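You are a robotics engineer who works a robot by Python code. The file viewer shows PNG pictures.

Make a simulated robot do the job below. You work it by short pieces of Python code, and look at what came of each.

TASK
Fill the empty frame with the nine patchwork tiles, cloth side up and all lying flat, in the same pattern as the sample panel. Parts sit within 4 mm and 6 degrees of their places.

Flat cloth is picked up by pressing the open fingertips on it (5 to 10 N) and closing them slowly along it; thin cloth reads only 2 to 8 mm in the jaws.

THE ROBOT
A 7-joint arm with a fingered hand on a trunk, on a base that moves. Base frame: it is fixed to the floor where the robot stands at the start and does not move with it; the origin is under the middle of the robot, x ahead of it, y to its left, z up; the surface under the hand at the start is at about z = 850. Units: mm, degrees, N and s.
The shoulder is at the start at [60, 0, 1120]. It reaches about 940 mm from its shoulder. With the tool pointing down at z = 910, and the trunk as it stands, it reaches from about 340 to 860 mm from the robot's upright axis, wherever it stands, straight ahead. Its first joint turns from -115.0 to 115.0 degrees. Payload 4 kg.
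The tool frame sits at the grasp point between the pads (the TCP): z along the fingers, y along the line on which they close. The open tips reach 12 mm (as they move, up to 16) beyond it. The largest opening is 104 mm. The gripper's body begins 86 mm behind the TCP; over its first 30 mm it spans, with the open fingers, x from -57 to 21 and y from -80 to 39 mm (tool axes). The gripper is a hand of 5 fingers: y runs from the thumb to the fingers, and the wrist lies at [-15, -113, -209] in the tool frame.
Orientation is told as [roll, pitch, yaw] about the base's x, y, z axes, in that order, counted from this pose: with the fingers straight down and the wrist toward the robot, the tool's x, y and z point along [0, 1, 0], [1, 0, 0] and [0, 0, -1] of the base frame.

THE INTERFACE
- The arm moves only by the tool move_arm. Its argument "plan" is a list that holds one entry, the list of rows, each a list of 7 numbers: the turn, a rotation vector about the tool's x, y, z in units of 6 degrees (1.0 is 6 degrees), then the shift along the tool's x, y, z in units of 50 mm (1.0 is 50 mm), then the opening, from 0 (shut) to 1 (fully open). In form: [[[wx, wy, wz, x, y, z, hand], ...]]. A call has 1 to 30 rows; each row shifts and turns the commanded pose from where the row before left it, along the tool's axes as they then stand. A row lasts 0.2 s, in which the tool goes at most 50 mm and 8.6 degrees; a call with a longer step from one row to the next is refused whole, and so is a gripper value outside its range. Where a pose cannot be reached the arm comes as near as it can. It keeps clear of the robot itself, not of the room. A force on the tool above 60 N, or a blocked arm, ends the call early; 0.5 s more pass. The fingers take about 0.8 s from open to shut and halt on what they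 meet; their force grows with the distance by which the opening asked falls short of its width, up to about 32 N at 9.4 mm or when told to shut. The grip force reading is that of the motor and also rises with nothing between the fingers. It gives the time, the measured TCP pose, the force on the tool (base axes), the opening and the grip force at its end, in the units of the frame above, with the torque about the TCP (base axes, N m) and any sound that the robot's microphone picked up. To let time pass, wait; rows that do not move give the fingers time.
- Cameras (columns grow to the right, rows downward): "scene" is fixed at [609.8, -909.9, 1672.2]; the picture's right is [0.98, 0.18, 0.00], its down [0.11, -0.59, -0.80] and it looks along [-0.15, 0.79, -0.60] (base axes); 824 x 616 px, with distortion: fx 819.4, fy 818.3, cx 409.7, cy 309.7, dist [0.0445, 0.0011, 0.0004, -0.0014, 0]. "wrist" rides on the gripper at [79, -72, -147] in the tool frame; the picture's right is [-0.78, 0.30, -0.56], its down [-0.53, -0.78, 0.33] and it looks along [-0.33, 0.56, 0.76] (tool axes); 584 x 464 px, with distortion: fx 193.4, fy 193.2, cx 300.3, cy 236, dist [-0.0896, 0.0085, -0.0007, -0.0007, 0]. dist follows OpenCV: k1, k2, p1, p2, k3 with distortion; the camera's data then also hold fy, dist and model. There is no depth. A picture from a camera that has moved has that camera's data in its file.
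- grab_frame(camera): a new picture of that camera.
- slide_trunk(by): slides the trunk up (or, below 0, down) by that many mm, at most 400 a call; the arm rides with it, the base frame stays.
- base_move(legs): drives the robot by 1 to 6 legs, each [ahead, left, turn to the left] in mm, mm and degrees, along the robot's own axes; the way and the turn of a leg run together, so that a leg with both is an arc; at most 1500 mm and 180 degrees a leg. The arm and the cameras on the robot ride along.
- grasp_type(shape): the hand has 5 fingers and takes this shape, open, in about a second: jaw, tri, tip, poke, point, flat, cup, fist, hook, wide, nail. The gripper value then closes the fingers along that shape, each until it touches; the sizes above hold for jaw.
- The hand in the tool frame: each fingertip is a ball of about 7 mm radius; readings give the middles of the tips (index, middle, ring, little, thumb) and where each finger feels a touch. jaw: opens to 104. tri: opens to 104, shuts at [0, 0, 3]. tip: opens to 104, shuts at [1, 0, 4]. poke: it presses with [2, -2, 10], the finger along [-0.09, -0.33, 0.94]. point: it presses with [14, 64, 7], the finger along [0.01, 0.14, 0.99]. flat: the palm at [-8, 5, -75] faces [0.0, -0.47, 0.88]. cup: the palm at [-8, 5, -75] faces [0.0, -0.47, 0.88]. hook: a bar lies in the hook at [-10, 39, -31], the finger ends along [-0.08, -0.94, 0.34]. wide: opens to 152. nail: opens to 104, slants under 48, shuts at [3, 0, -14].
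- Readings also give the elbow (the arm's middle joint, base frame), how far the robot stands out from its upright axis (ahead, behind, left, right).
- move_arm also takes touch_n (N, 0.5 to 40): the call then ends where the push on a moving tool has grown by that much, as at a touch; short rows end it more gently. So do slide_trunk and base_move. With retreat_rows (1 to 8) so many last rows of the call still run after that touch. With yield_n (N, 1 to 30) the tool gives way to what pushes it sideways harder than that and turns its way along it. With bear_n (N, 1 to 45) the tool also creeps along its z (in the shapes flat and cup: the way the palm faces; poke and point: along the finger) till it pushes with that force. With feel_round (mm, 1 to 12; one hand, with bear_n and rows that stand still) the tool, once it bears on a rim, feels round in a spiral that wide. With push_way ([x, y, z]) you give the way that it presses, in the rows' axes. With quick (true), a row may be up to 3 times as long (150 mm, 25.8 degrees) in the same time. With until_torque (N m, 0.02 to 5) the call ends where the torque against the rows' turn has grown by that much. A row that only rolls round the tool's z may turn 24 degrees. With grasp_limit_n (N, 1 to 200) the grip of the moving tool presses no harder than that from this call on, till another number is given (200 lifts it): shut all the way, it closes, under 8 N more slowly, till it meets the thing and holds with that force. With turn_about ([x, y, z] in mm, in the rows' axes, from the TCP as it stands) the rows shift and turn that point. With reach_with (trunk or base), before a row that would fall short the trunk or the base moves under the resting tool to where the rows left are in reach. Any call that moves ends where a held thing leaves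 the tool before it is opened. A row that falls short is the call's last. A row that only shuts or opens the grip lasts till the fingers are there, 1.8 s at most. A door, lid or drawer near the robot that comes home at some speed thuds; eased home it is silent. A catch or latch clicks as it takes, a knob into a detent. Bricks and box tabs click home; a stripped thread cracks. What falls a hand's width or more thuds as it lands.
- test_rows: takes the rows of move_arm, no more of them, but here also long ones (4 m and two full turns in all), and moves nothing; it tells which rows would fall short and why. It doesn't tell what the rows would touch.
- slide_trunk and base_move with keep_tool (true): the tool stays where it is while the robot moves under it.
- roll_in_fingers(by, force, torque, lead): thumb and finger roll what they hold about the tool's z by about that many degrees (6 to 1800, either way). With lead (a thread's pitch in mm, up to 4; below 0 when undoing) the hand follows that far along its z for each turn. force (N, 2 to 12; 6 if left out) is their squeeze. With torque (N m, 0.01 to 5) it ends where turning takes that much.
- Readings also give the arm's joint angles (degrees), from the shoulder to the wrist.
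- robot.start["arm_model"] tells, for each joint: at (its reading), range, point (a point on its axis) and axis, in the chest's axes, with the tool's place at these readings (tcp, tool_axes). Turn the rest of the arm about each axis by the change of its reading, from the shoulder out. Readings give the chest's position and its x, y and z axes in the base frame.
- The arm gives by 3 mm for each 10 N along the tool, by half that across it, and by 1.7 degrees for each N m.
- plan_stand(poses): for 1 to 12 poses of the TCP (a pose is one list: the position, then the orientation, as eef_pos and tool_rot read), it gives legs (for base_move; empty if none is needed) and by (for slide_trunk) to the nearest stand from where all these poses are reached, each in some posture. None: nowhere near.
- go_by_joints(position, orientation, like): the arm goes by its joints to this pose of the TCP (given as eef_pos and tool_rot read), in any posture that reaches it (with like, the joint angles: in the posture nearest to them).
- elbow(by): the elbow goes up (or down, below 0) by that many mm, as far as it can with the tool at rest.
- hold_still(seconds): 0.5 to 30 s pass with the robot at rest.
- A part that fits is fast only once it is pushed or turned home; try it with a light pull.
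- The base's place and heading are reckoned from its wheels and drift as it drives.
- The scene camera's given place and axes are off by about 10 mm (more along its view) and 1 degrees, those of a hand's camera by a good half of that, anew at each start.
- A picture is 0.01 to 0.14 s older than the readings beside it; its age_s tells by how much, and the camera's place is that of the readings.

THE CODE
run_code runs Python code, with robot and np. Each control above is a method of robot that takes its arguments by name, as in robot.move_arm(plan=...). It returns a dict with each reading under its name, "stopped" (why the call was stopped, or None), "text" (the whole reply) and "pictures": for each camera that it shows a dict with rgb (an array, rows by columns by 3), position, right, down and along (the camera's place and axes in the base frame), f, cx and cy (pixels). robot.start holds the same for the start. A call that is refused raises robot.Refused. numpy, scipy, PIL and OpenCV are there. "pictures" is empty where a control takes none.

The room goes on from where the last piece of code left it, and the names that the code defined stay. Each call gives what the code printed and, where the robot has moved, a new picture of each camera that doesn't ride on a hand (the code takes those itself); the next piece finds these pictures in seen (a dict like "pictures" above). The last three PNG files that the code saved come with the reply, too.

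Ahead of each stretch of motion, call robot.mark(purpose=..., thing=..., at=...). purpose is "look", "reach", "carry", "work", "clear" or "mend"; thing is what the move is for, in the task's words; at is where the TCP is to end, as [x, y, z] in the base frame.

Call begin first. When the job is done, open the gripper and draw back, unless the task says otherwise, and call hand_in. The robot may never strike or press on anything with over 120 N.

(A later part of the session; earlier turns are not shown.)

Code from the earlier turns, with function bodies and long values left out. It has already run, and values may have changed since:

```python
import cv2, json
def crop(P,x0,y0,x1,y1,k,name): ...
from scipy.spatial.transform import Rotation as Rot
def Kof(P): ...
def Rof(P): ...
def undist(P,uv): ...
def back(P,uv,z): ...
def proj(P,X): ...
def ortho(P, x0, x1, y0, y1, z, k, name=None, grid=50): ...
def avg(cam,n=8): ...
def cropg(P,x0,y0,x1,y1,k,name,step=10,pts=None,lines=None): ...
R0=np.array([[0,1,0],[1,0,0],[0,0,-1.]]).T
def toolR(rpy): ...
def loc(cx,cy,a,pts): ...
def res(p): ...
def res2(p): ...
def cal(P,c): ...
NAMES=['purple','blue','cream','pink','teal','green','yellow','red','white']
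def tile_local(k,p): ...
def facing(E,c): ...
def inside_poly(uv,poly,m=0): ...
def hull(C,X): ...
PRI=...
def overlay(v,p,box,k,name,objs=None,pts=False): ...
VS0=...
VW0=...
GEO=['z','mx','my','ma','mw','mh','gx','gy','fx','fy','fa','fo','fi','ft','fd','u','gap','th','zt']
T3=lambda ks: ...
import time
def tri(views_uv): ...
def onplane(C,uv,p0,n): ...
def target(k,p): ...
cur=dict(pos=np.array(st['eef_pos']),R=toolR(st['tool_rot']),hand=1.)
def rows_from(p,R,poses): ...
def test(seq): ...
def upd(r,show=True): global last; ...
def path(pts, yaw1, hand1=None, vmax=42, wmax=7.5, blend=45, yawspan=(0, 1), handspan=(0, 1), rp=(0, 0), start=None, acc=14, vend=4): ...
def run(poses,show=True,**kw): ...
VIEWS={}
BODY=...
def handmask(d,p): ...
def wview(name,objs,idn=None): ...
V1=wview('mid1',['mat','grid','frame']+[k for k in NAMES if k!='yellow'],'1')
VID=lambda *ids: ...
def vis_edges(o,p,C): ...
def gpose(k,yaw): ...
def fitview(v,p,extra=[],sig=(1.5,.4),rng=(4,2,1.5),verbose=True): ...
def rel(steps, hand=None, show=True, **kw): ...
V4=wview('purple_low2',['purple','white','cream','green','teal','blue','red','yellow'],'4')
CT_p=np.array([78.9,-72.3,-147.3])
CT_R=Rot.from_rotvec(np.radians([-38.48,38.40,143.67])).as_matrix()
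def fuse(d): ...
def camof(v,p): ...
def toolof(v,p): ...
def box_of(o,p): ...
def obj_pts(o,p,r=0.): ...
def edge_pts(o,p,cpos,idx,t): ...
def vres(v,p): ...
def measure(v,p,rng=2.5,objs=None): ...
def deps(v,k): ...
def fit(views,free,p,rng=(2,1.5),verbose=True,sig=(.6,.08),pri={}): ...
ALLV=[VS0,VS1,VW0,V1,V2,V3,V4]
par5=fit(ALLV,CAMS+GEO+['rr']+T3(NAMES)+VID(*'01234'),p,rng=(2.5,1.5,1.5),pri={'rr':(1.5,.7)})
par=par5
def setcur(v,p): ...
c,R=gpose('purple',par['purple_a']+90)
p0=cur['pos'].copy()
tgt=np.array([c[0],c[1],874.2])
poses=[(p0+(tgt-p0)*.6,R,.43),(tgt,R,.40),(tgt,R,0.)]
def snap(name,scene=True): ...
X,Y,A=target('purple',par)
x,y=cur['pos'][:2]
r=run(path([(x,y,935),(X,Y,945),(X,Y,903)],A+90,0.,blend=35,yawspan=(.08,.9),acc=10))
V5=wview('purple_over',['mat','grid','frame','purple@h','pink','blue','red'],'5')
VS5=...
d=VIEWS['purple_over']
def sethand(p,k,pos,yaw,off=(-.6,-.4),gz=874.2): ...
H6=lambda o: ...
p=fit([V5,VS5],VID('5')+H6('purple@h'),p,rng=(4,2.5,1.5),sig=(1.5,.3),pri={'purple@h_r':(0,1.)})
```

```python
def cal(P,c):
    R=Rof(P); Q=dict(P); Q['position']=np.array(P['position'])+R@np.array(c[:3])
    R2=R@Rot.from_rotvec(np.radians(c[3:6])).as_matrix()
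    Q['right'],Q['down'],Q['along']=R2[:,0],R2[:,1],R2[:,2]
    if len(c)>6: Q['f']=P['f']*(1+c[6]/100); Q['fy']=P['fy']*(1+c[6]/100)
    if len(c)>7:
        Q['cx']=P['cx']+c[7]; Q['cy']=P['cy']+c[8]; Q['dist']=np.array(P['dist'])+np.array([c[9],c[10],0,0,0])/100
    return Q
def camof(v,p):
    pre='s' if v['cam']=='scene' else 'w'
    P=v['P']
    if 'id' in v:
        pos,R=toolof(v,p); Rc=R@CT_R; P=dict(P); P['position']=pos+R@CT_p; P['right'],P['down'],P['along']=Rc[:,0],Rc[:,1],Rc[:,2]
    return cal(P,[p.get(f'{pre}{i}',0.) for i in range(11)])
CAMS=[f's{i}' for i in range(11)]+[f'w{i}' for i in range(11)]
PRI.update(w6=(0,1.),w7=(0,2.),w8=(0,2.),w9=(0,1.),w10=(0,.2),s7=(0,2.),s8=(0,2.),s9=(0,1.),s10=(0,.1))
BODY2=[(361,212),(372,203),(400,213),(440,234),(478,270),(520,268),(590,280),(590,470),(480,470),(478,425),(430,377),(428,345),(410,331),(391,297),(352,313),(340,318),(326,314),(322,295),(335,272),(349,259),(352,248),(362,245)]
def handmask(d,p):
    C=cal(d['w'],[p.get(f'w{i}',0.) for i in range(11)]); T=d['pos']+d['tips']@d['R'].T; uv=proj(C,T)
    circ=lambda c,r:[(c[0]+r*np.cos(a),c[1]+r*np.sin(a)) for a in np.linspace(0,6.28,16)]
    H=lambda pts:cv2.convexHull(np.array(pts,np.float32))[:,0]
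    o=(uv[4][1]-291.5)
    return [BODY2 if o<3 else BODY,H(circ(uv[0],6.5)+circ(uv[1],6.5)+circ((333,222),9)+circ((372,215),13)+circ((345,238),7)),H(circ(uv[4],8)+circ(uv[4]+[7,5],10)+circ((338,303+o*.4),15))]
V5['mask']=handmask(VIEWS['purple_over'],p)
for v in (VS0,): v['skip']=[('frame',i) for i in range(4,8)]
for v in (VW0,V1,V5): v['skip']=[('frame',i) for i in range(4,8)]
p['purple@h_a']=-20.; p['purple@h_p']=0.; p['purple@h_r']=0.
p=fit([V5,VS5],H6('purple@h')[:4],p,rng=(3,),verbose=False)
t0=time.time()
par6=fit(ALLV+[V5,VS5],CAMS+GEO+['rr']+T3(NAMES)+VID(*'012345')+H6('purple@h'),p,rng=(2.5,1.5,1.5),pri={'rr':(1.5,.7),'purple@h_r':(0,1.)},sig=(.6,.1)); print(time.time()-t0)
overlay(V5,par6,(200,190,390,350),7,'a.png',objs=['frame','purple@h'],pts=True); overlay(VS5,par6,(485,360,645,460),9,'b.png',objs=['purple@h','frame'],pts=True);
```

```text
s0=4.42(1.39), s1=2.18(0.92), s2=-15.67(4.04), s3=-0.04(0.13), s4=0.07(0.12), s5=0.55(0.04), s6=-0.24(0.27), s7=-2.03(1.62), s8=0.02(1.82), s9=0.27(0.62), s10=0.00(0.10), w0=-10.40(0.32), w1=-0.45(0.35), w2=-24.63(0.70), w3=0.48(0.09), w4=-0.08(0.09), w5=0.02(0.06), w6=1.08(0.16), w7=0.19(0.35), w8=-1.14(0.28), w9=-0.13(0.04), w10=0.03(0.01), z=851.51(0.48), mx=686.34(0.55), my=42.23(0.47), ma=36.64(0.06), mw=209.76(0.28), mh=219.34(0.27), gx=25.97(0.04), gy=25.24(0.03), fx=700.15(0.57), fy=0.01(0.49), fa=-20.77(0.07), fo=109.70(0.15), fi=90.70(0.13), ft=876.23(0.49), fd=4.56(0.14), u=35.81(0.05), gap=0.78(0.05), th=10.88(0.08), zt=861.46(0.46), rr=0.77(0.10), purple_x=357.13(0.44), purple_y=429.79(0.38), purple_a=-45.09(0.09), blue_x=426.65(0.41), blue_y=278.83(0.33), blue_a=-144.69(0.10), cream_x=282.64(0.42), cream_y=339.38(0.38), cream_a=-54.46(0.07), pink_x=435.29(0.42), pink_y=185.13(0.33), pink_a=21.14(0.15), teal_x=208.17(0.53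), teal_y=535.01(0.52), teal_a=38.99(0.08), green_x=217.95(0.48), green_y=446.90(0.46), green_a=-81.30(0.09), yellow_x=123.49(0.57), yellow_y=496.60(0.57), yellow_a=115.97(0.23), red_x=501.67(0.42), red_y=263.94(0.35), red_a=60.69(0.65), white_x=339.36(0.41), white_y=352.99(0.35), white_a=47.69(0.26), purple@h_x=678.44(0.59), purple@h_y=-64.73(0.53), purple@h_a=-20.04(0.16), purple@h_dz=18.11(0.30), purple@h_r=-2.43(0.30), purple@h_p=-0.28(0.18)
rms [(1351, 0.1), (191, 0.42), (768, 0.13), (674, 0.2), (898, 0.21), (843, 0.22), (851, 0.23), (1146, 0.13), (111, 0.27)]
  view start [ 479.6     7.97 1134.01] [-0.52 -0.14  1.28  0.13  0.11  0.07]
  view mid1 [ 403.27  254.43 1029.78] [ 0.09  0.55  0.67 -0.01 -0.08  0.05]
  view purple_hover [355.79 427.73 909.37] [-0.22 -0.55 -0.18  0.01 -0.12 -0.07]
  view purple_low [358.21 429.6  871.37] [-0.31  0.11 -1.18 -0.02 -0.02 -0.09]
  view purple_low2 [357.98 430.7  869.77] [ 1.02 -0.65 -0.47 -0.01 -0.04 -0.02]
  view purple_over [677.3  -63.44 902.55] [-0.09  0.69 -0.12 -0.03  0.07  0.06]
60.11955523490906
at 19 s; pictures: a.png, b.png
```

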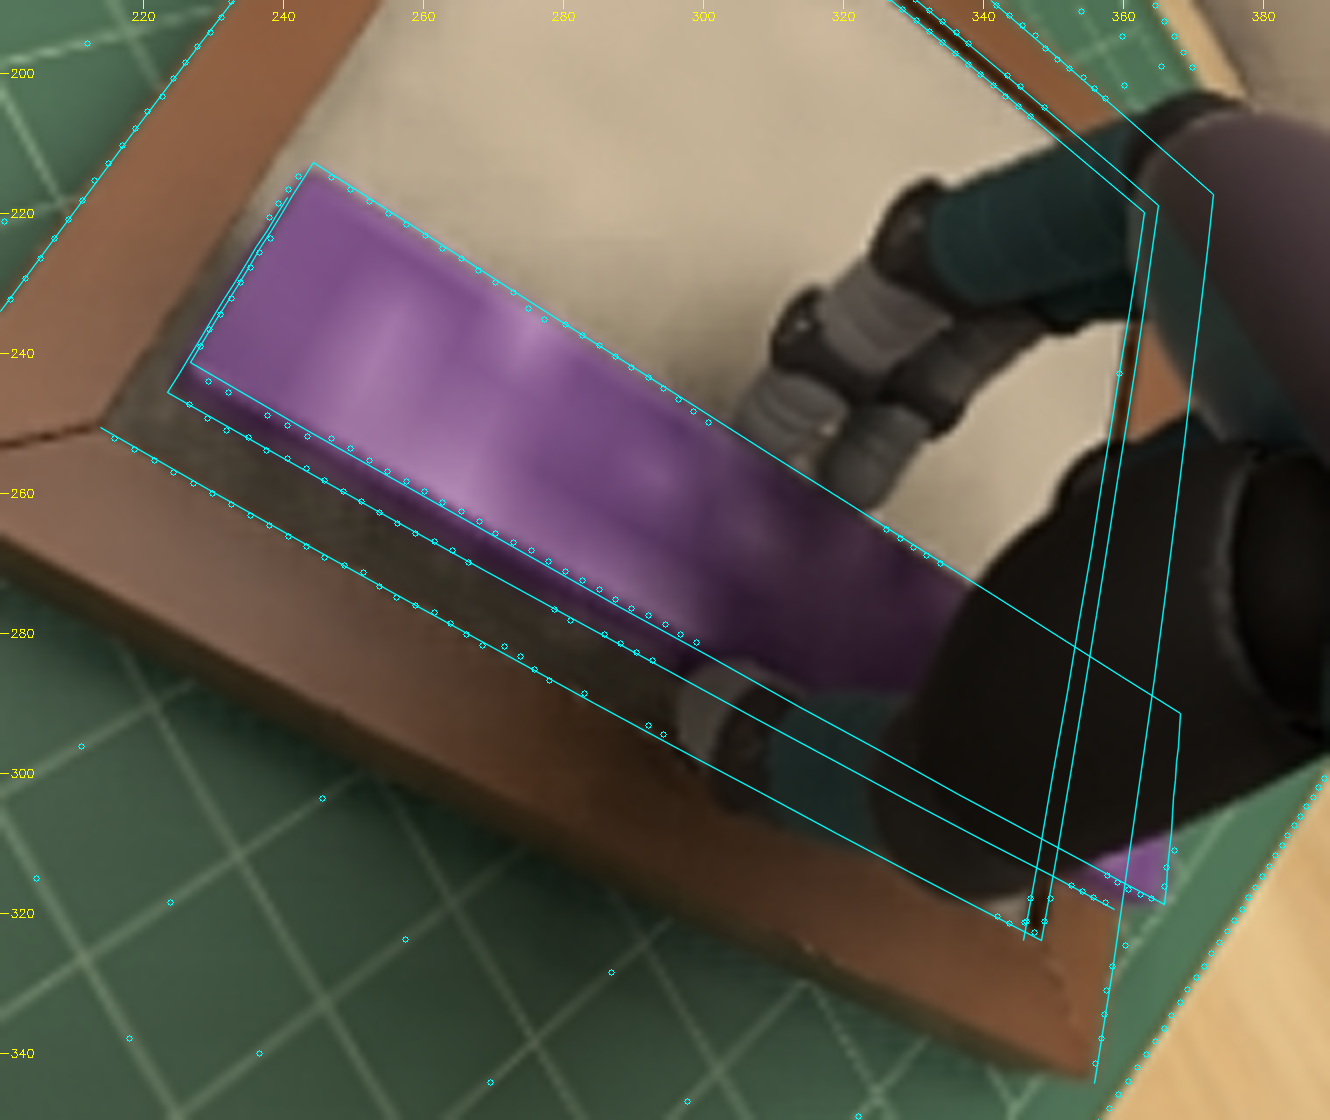

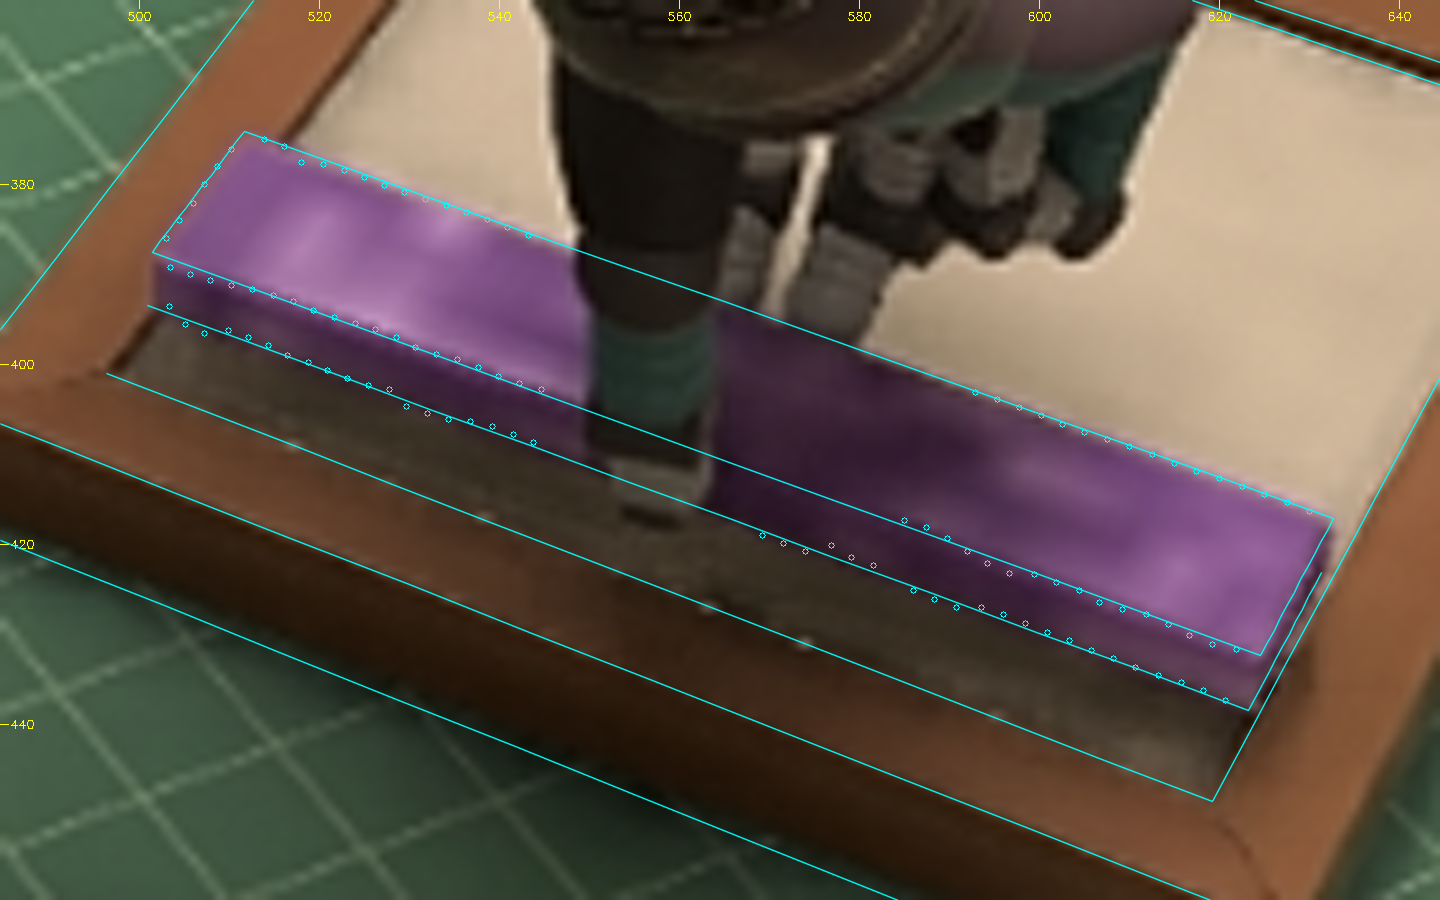

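```python
par=par6
def flocal(o,p):
    a=np.radians(p['fa']); d=np.array([p[o+'_x']-p['fx'],p[o+'_y']-p['fy']])
    return np.array([d@[np.cos(a),np.sin(a)],d@[-np.sin(a),np.cos(a)],(p[o+'_a']-p['fa']+45)%90-45])
def fvec(l,p):
    a=np.radians(p['fa']); return np.array([l[0]*np.cos(a)-l[1]*np.sin(a),l[0]*np.sin(a)+l[1]*np.cos(a)])
def corr(o,goal,p):
    l=flocal(o,p); e=np.array([goal[0],goal[1],0.])-l; print(o,'local',l,'error to fix',e); return np.r_[fvec(e,p),e[2]]
GOAL={'purple':(0,-72.2)}
e=corr('purple@h',GOAL['purple'],par)
setcur(V5,par); prev=(cur['pos'].copy(),cur['rpy'].copy())
fr=[(.3,.15),(.4,.3),(.3,.3),(0,.17),(0,.08)]
r=rel([(e[0]*a,e[1]*a,-11*b,e[2]*a) for a,b in fr],hand=0.)
d=snap('purple_over2')
V6=wview('purple_over2',['mat','grid','frame','purple@h'],'6'); V6['skip']=V5['skip']
VS6=dict(cam='scene',P=d['s'],objs=['purple@h'],mask=[[(540,350),(620,350),(612,400),(586,410),(565,408),(564,428),(543,428)]])
p=dict(par); o='purple@h'; p[o+'_x']+=e[0]; p[o+'_y']+=e[1]; p[o+'_a']+=e[2]; p[o+'_dz']-=11
p=fit([V6,VS6],VID('6')+H6(o),p,rng=(2.5,1.5,1.5),sig=(1.,.2),pri={o+'_r':(0,1.)})
corr(o,GOAL['purple'],p); print('tool moved',toolof(V6,p)[0]-prev[0],'asked',e)
overlay(V6,p,(200,190,390,350),7,'a.png',objs=['frame',o]); overlay(VS6,p,(485,360,645,460),9,'b.png',objs=[o,'frame']);
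```

```text
purple@h local [  2.66 -68.23   0.73] error to fix [-2.66 -3.97 -0.73]
t 20.6 pos [671.3, -66.2, 890.3] rot [0.3, 0.0, 68.6] F [0.2, 0.1, 0.3] gap 32.7 grip 8.4 stop None
  tips [[8.5, 22.4, 3.8], [-9.1, 22.5, 3.4], [-25.1, -3.7, -65.9], [-37.1, -6.5, -70.2], [0.4, -23.7, 2.6]] joints [45.9, 86.1, 78.9, 59.0, -46.9, 64.5, -66.5]
   {'touch': [[8.8, 17.0, 4.3], [-8.8, 16.8, 2.6], None, None, [0.8, -18.1, 2.9]], "joints allow a turn about the tool's z of": [210.0, -50.0]}
  rows 5 err [-2.11  0.   -1.25] [-0.04  0.1   0.1 ]
purple@h_x=672.13(0.33), purple@h_y=-66.54(0.29), purple@h_a=-21.02(0.21), purple@h_dz=6.16(0.30), purple@h_r=-1.53(0.30), purple@h_p=0.46(0.27)
rms [(868, 0.09), (92, 0.26)]
  view purple_over2 [671.56 -65.72 891.15] [0.48 1.15 0.35 0.03 0.01 0.02]
purple@h local [ -2.6  -72.16  -0.25] error to fix [ 2.6  -0.04  0.25]
tool moved [ -5.74  -2.28 -11.4 ] asked [-3.89 -2.77 -0.73]
at 21 s; pictures: scene, a.png, b.png
```

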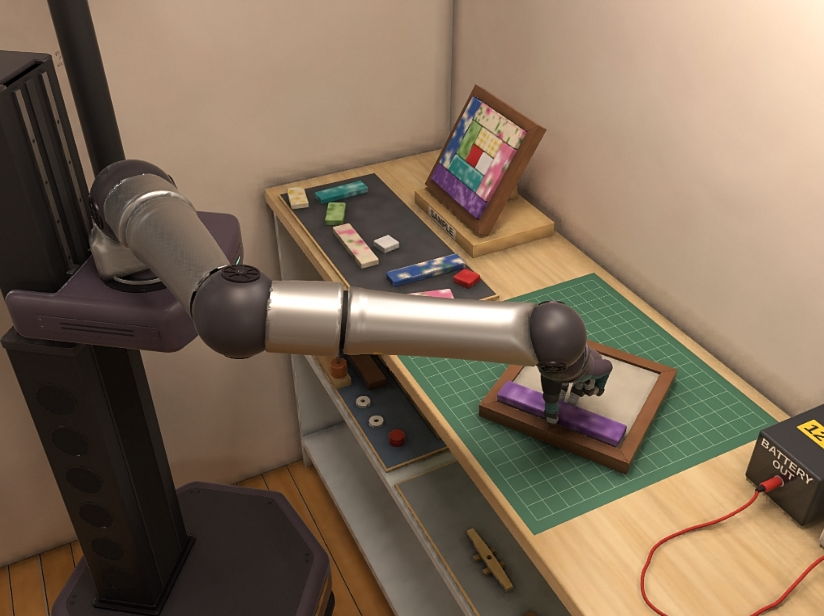

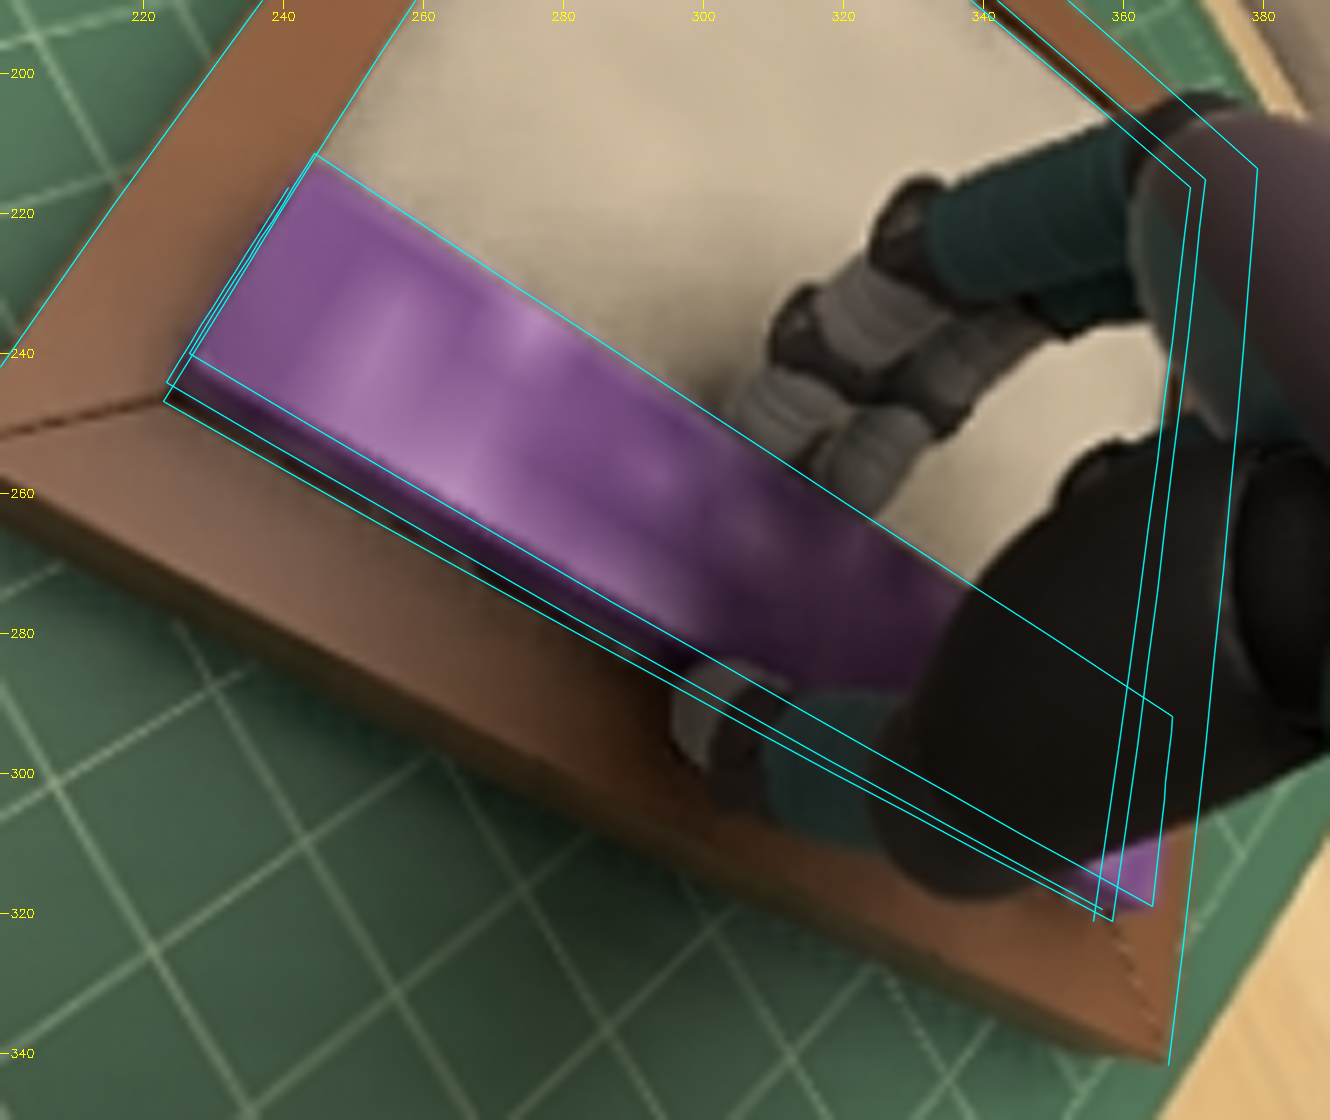

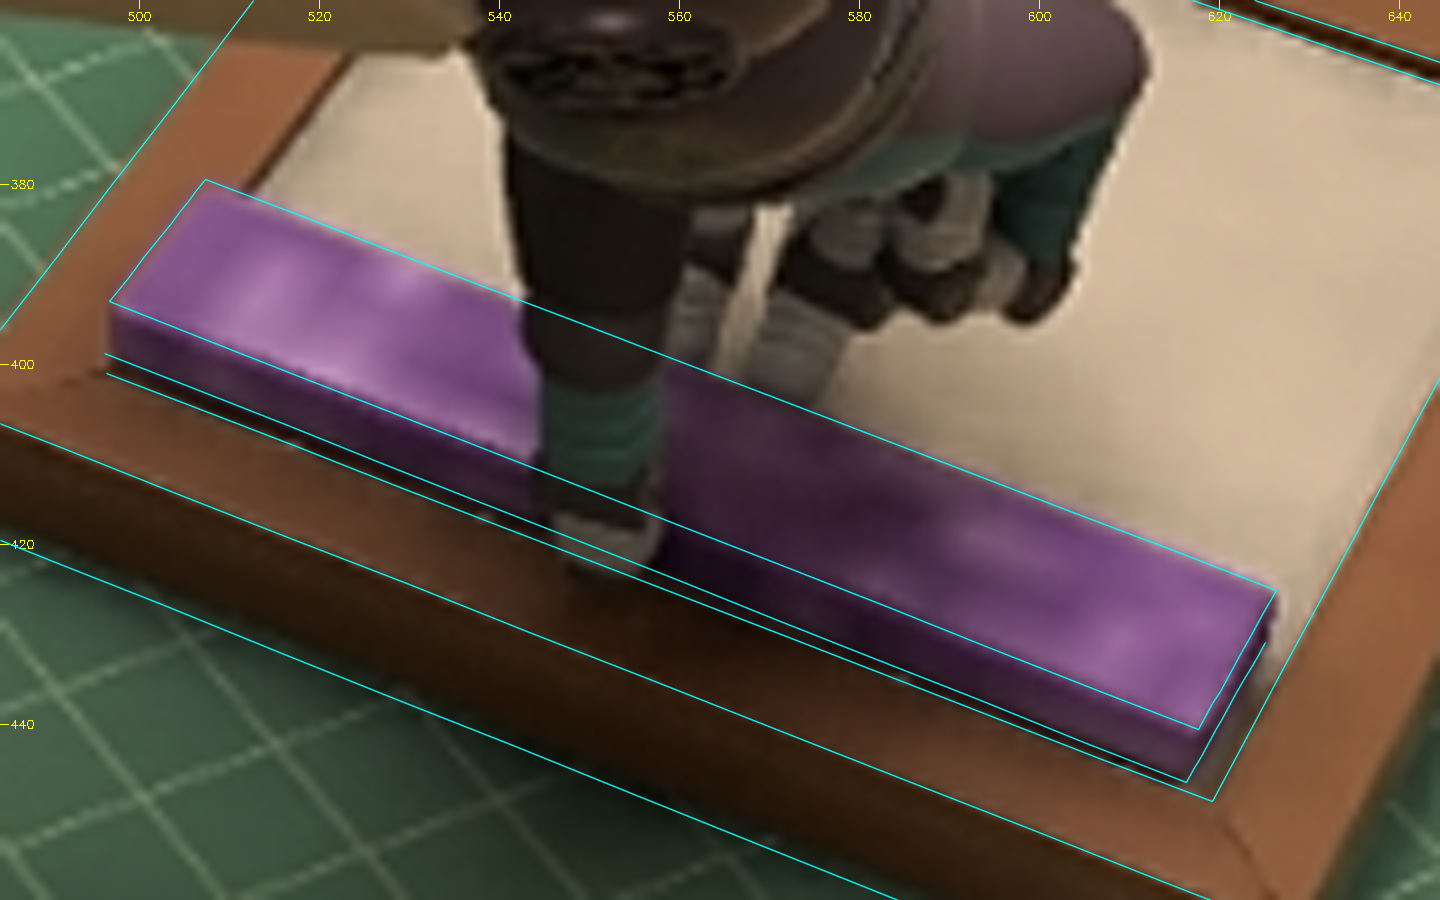

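```python
par=p
NV=[6]
def smask(d,p):
    C=camof(VS0,p); P=lambda l:proj(C,d['pos']+np.atleast_2d(np.array(l,float))@d['R'].T)
    circ=lambda c,r:[(c[0]+r*np.cos(a),c[1]+r*np.sin(a)) for a in np.linspace(0,6.28,16)]
    H=lambda pts:cv2.convexHull(np.array(pts,np.float32))[:,0]
    k=819/np.linalg.norm(d['pos']-C['position']); t=d['tips']; out=[]
    chains=[[(t[4],8),(t[4]+[0,-9,-18],10),([0,-42,-50],12),([-5,-50,-90],20)],
            [(t[0],8),(t[0]+[0,12,-14],9),([8,46,-48],10),([8,30,-88],13)],
            [(t[1],8),(t[1]+[0,12,-14],9),([-10,48,-48],10),([-10,32,-88],13)],
            [([-28,0,-50],16),([-28,30,-45],14),([-28,28,-88],14)],[([-42,0,-55],16),([-44,25,-52],14),([-44,22,-92],14)],
            [([-15,0,-100],42),([-15,-60,-150],45),([-15,-113,-209],62)],[([79,-72,-147],25),([30,-80,-170],25)]]
    for ch in chains:
        for (a,ra),(b,rb) in zip(ch[:-1],ch[1:]): out.append(H(circ(P(a)[0],ra*k)+circ(P(b)[0],rb*k)))
    if 'elbow' in d: out.append(H(circ(P([-15,-113,-209])[0],62*k)+circ(proj(C,d['elbow'])[0],75*k*1.1)))
    return out
PLACED=[]
def look(k,name,guess=None,free6=True,rng=(2.5,1.5,1.5),wbox=(215,195,385,335),show=True,pri=None,extra=[]):
    global par
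    d=snap(name); d['elbow']=np.array(last['elbow']); NV[0]+=1; i=str(NV[0]); o=k+'@h'
    pl=[q+'@f' for q in PLACED]
    v=wview(name,['mat','grid','frame',o],i); v['skip']=list(V5['skip']); v['occ']=pl
    s=dict(cam='scene',P=d['s'],objs=[o],occ=pl,mask=smask(d,par)); p=dict(par)
    v0=dict(v); v0['objs']=['mat','grid','frame']; v0['occ']=pl+[o]
    if guess: guess(p,d['pos'],d['R'])
    p=fit([v0],VID(i),p,rng=(3,1.5),sig=(1.,.2),verbose=False)
    if guess: guess(p,*toolof(v,p))
    PR={o+'_r':(0,1.),o+'_p':(0,.7)}; PR.update(pri or {})
    p=fit([v,s],VID(i)+H6(o)+extra,p,rng=rng,sig=(1.,.2),pri=PR)
    par=p; setcur(v,p); c,R,h=box_of(o,p); INH[k]=((c-cur['pos'])@cur['R'],cur['R'].T@R)
    print('in hand',INH[k][0],np.degrees(Rot.from_matrix(cur['R'].T@R@np.linalg.inv(toolR([0,0,90]).T)).as_rotvec()))
    if show:
        overlay(v,p,wbox,8,'a.png',objs=['frame',o]+pl); u=proj(camof(s,p),c)[0].astype(int); w=max(45,int(h[0]*.9))
        overlay(s,p,(u[0]-w,u[1]-42,u[0]+w,u[1]+42),int(650/w),'b.png',objs=[o,'frame']+pl)
    LOOKS[name]=(v,s); return v,s
INH={}; LOOKS={}
def inhand(k):
    def g(p,pos,R):
        o=k+'@h'; c=pos+R@INH[k][0]; e=Rot.from_matrix(R@INH[k][1]).as_euler('xyz',degrees=True)
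        p[o+'_x'],p[o+'_y']=c[:2]; p[o+'_dz']=c[2]-p['th']/2-(p['ft']-p['fd']); p[o+'_r'],p[o+'_p'],p[o+'_a']=e
    return g
setcur(V6,par); c,R,h=box_of('purple@h',par); INH['purple']=((c-cur['pos'])@cur['R'],cur['R'].T@R); prev=cur['pos'].copy()
e=fvec((2.1,0.1),par)
r=rel([(e[0]/2,e[1]/2,0,.1)]*2,hand=0.)
look('purple','purple_over3',inhand('purple')); corr('purple@h',GOAL['purple'],par); print('moved',cur['pos']-prev,'asked',e)
```

```text
t 21.7 pos [673.2, -67.6, 890.0] rot [0.3, 0.0, 68.7] F [0.1, 0.5, 1.1] gap 32.7 grip 8.5 stop None
  tips [[8.5, 22.4, 3.8], [-9.1, 22.5, 3.4], [-25.1, -3.7, -65.9], [-37.1, -6.5, -70.2], [0.4, -23.7, 2.6]] joints [45.6, 86.2, 78.9, 58.1, -46.8, 64.8, -67.0]
   {'touch': [[8.4, 17.9, 4.2], [-9.0, 18.2, 2.8], None, None, [1.1, -18.0, 2.4]], "joints allow a turn about the tool's z of": [210.0, -50.0]}
  rows 2 err [-0.36 -1.23 -1.15] [-0.08  0.05 -0.2 ]
purple@h_x=673.98(0.14), purple@h_y=-69.15(0.19), purple@h_a=-20.73(0.13), purple@h_dz=6.94(0.23), purple@h_r=-1.33(0.29), purple@h_p=0.20(0.18)
rms [(849, 0.08), (115, 0.44)]
  view purple_over3 [673.53 -67.27 890.46] [ 0.04  0.74  0.13 -0.01 -0.    0.11]
in hand [-1.13 -1.6   6.41] [ 1.45 -0.07 -0.54]
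purple@h local [  0.05 -73.94   0.03] error to fix [-0.05  1.74 -0.03]
moved [ 1.97 -1.56 -0.68] asked [ 2.   -0.65]
at 22 s; pictures: scene, a.png, b.png
```

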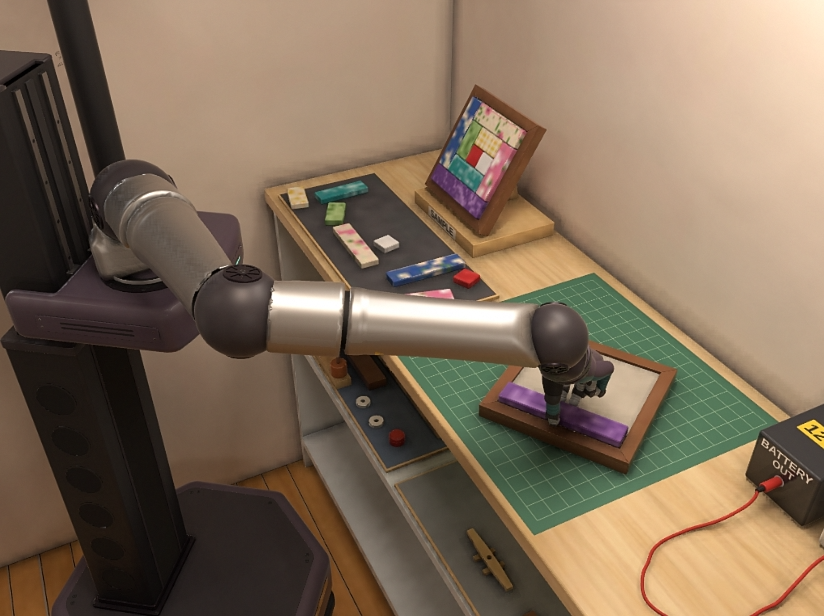

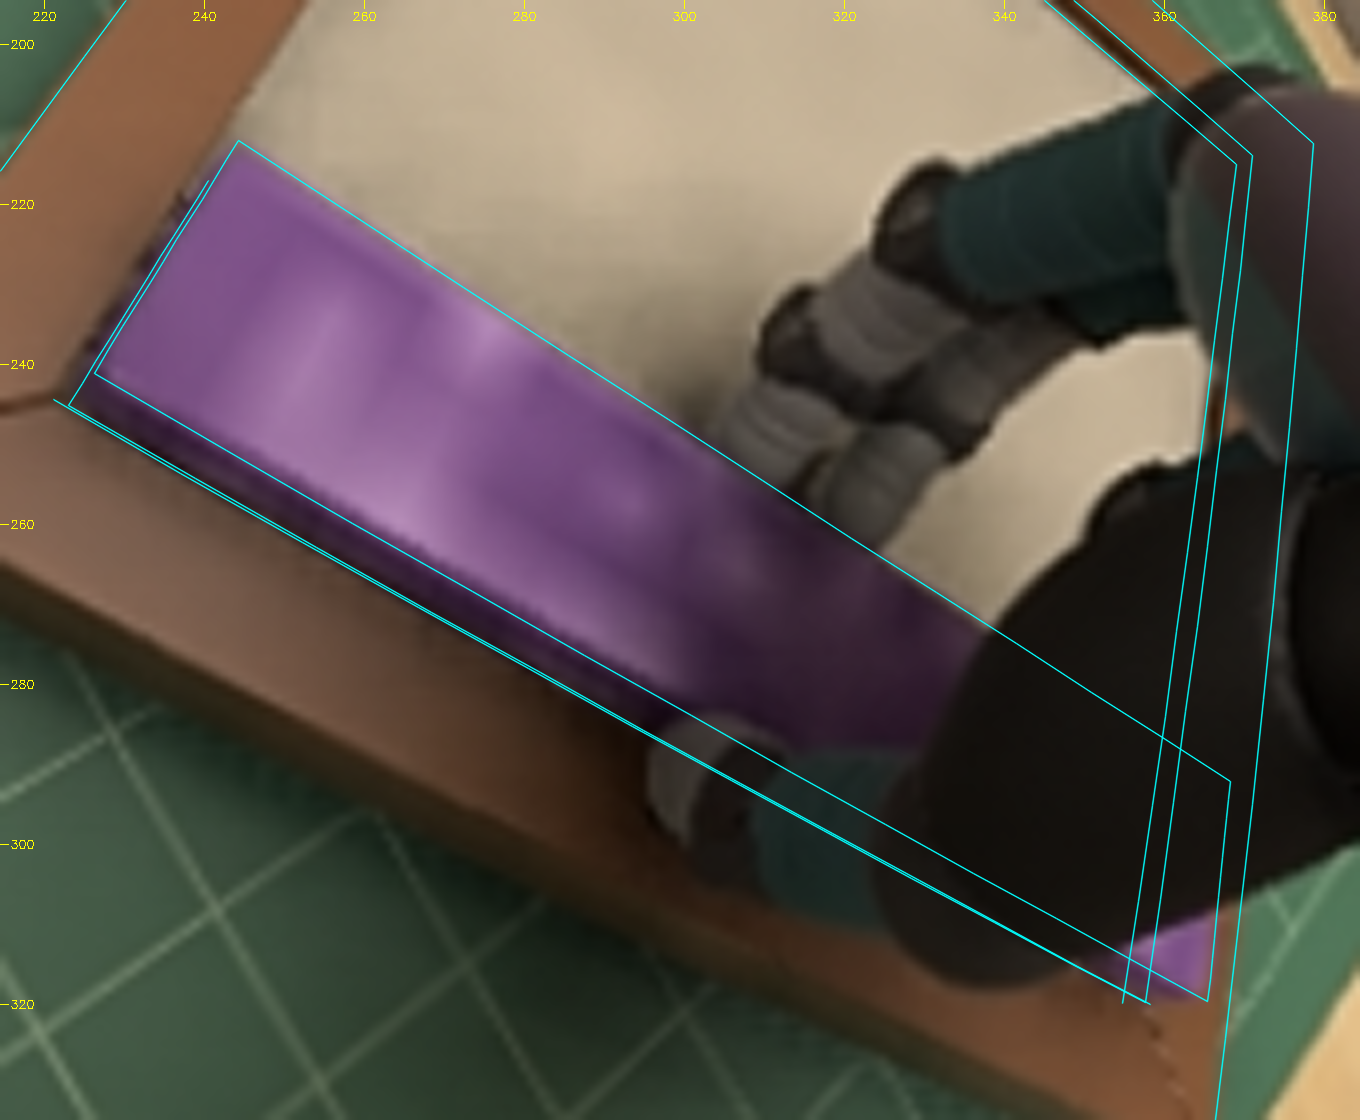

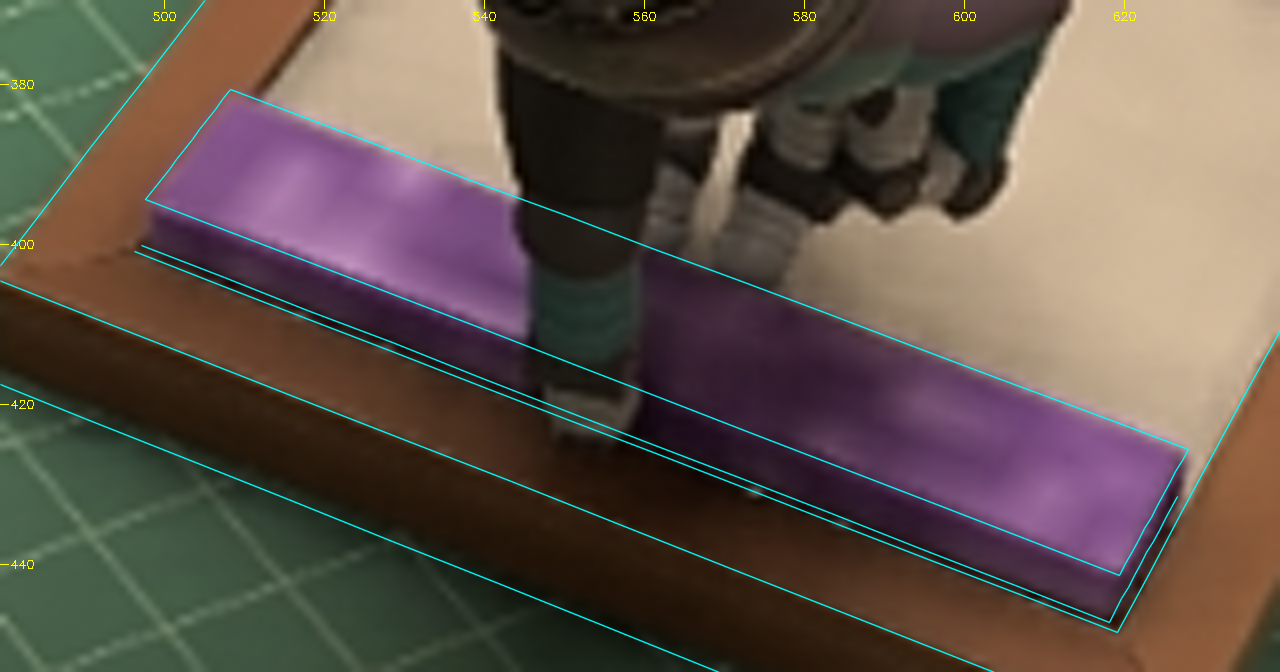

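```python
e=fvec((0.,1.3),par); prev=cur['pos'].copy()
r=rel([(e[0]*.6,e[1]*.6,-.2,0),(e[0]*.4,e[1]*.4,-.8,0)]+[(0,0,-1.,0)]*3+[(0,0,-.7,0)]*6,hand=0.,touch_n=2.5); print(r['moment'])
look('purple','purple_down',inhand('purple')); corr('purple@h',GOAL['purple'],par); print('moved',cur['pos']-prev,'asked',e)
```

```text
t 23.6 pos [673.0, -67.0, 888.3] rot [0.2, -0.1, 68.6] F [1.0, -0.5, 0.3] gap 32.3 grip 7.8 stop stopped in row 7: the force on the tool changed by as much as was asked; the commanded pose now lies on the row's line, as far along as the tool got
  tips [[8.5, 22.4, 3.8], [-9.1, 22.5, 3.4], [-25.1, -3.7, -65.9], [-37.1, -6.5, -70.2], [0.6, -24.6, 3.1]] joints [45.4, 86.3, 78.6, 58.1, -46.8, 64.5, -67.0]
   {'touch': [[9.9, 16.9, 4.3], [-8.8, 17.2, 2.9], None, None, [1.1, -18.6, 3.5]], "joints allow a turn about the tool's z of": [210.0, -50.0], 'stopped in row 7': "the force on the tool changed by as much as was asked; the commanded pose now lies on the row's line, as far along as the tool got"}
  rows 11 err [-0.99 -0.94  6.04] [-0.04 -0.06 -0.13]
[0.02, 0.02, -0.02]
purple@h_x=675.22(0.15), purple@h_y=-67.72(0.20), purple@h_a=-20.94(0.15), purple@h_dz=3.47(0.25), purple@h_r=-1.61(0.29), purple@h_p=-1.14(0.19)
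rms [(828, 0.08), (95, 0.4)]
  view purple_down [674.11 -66.25 887.8 ] [0.65 0.92 0.21 0.   0.05 0.06]
in hand [-1.6  -0.98  7.21] [ 1.67 -1.41 -0.36]
purple@h local [  0.71 -72.17  -0.17] error to fix [-0.71 -0.03  0.17]
moved [ 0.58  1.03 -2.66] asked [0.46 1.22]
at 24 s; pictures: scene, a.png, b.png
```

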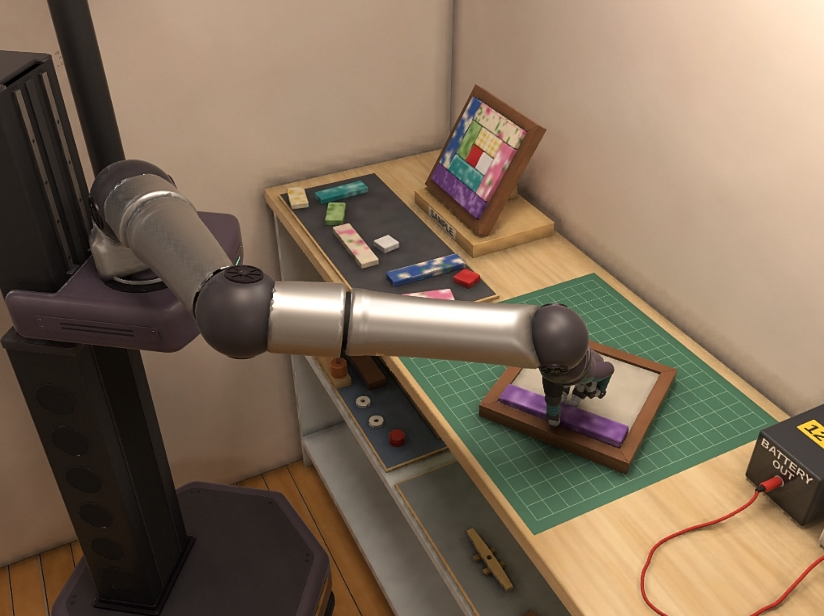

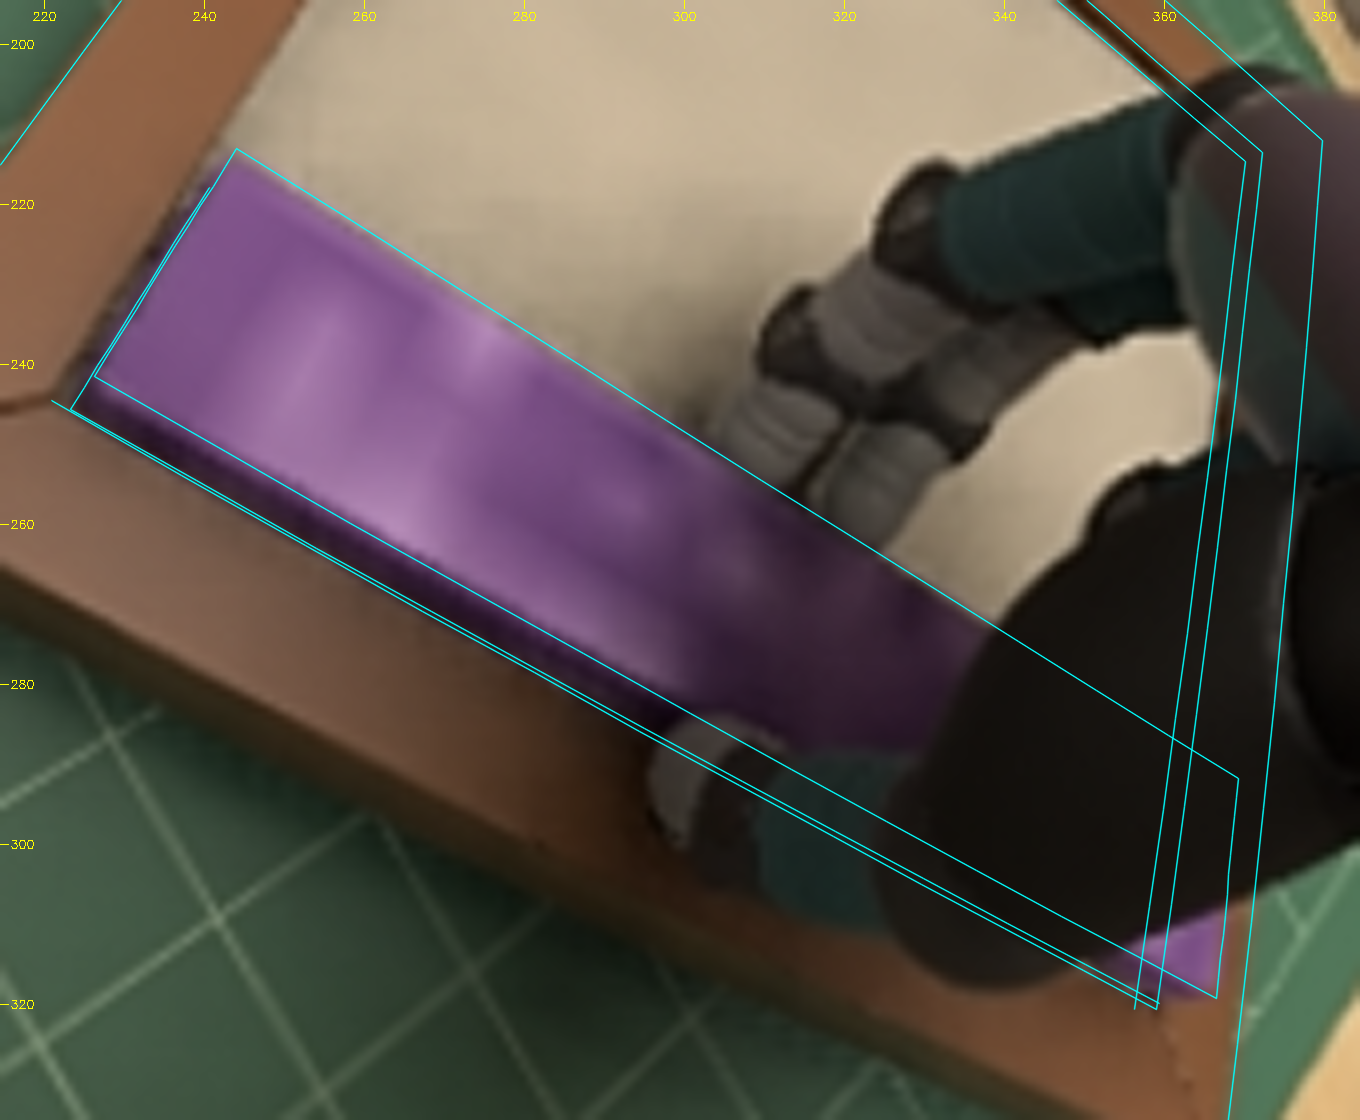

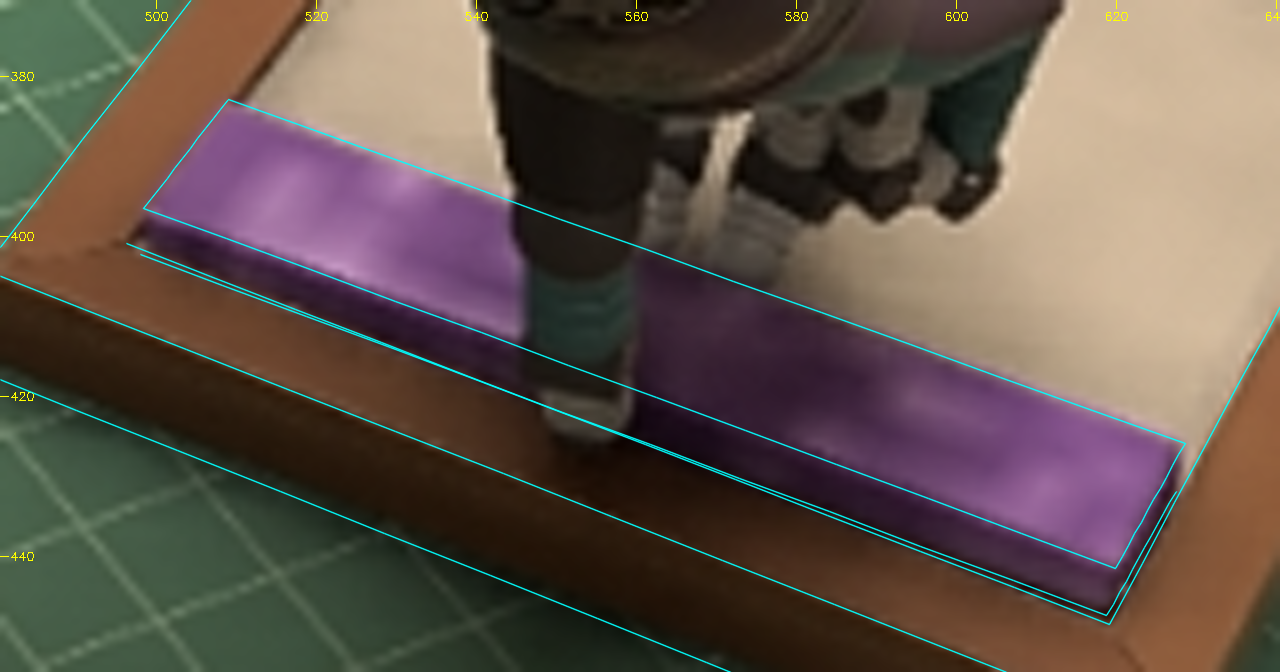

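```python
e=fvec((-1.2,0.),par); prev=cur['pos'].copy()
r=rel([(e[0]*.5,e[1]*.5,0,.08)]*2+[(0,0,-.1,0)]+[(0,0,-.7,0)]*8,hand=0.,touch_n=3.); print(r['moment'])
look('purple','purple_down2',inhand('purple')); corr('purple@h',GOAL['purple'],par); print('moved',cur['pos']-prev,'asked',e)
```

```text
t 25.6 pos [672.1, -66.4, 886.7] rot [0.2, -0.1, 68.6] F [1.3, 0.4, 0.4] gap 32.4 grip 8.1 stop stopped in row 7: the force on the tool changed by as much as was asked; the commanded pose now lies on the row's line, as far along as the tool got
  tips [[8.5, 22.4, 3.8], [-9.1, 22.5, 3.4], [-25.1, -3.7, -65.9], [-37.1, -6.5, -70.2], [0.6, -24.6, 3.1]] joints [45.6, 86.3, 78.5, 58.5, -46.7, 64.4, -66.9]
   {'touch': [[8.9, 16.8, 4.1], [-9.4, 18.1, 3.5], None, None, [1.3, -19.2, 4.2]], "joints allow a turn about the tool's z of": [210.0, -50.0], 'stopped in row 7': "the force on the tool changed by as much as was asked; the commanded pose now lies on the row's line, as far along as the tool got"}
  rows 11 err [-0.89 -0.58  4.6 ] [ 0.01 -0.07 -0.24]
[0.01, -0.01, -0.01]
purple@h_x=673.86(0.15), purple@h_y=-67.42(0.21), purple@h_a=-21.04(0.16), purple@h_dz=2.73(0.25), purple@h_r=-1.44(0.29), purple@h_p=0.49(0.20)
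rms [(821, 0.08), (82, 0.28)]
  view purple_down2 [672.95 -66.2  887.28] [0.38 0.77 0.24 0.02 0.1  0.01]
in hand [-1.32 -0.81  7.43] [ 1.48  0.19 -0.28]
purple@h local [ -0.67 -72.37  -0.27] error to fix [0.67 0.17 0.27]
moved [-1.16  0.04 -0.52] asked [-1.12  0.43]
at 26 s; pictures: scene, a.png, b.png
```

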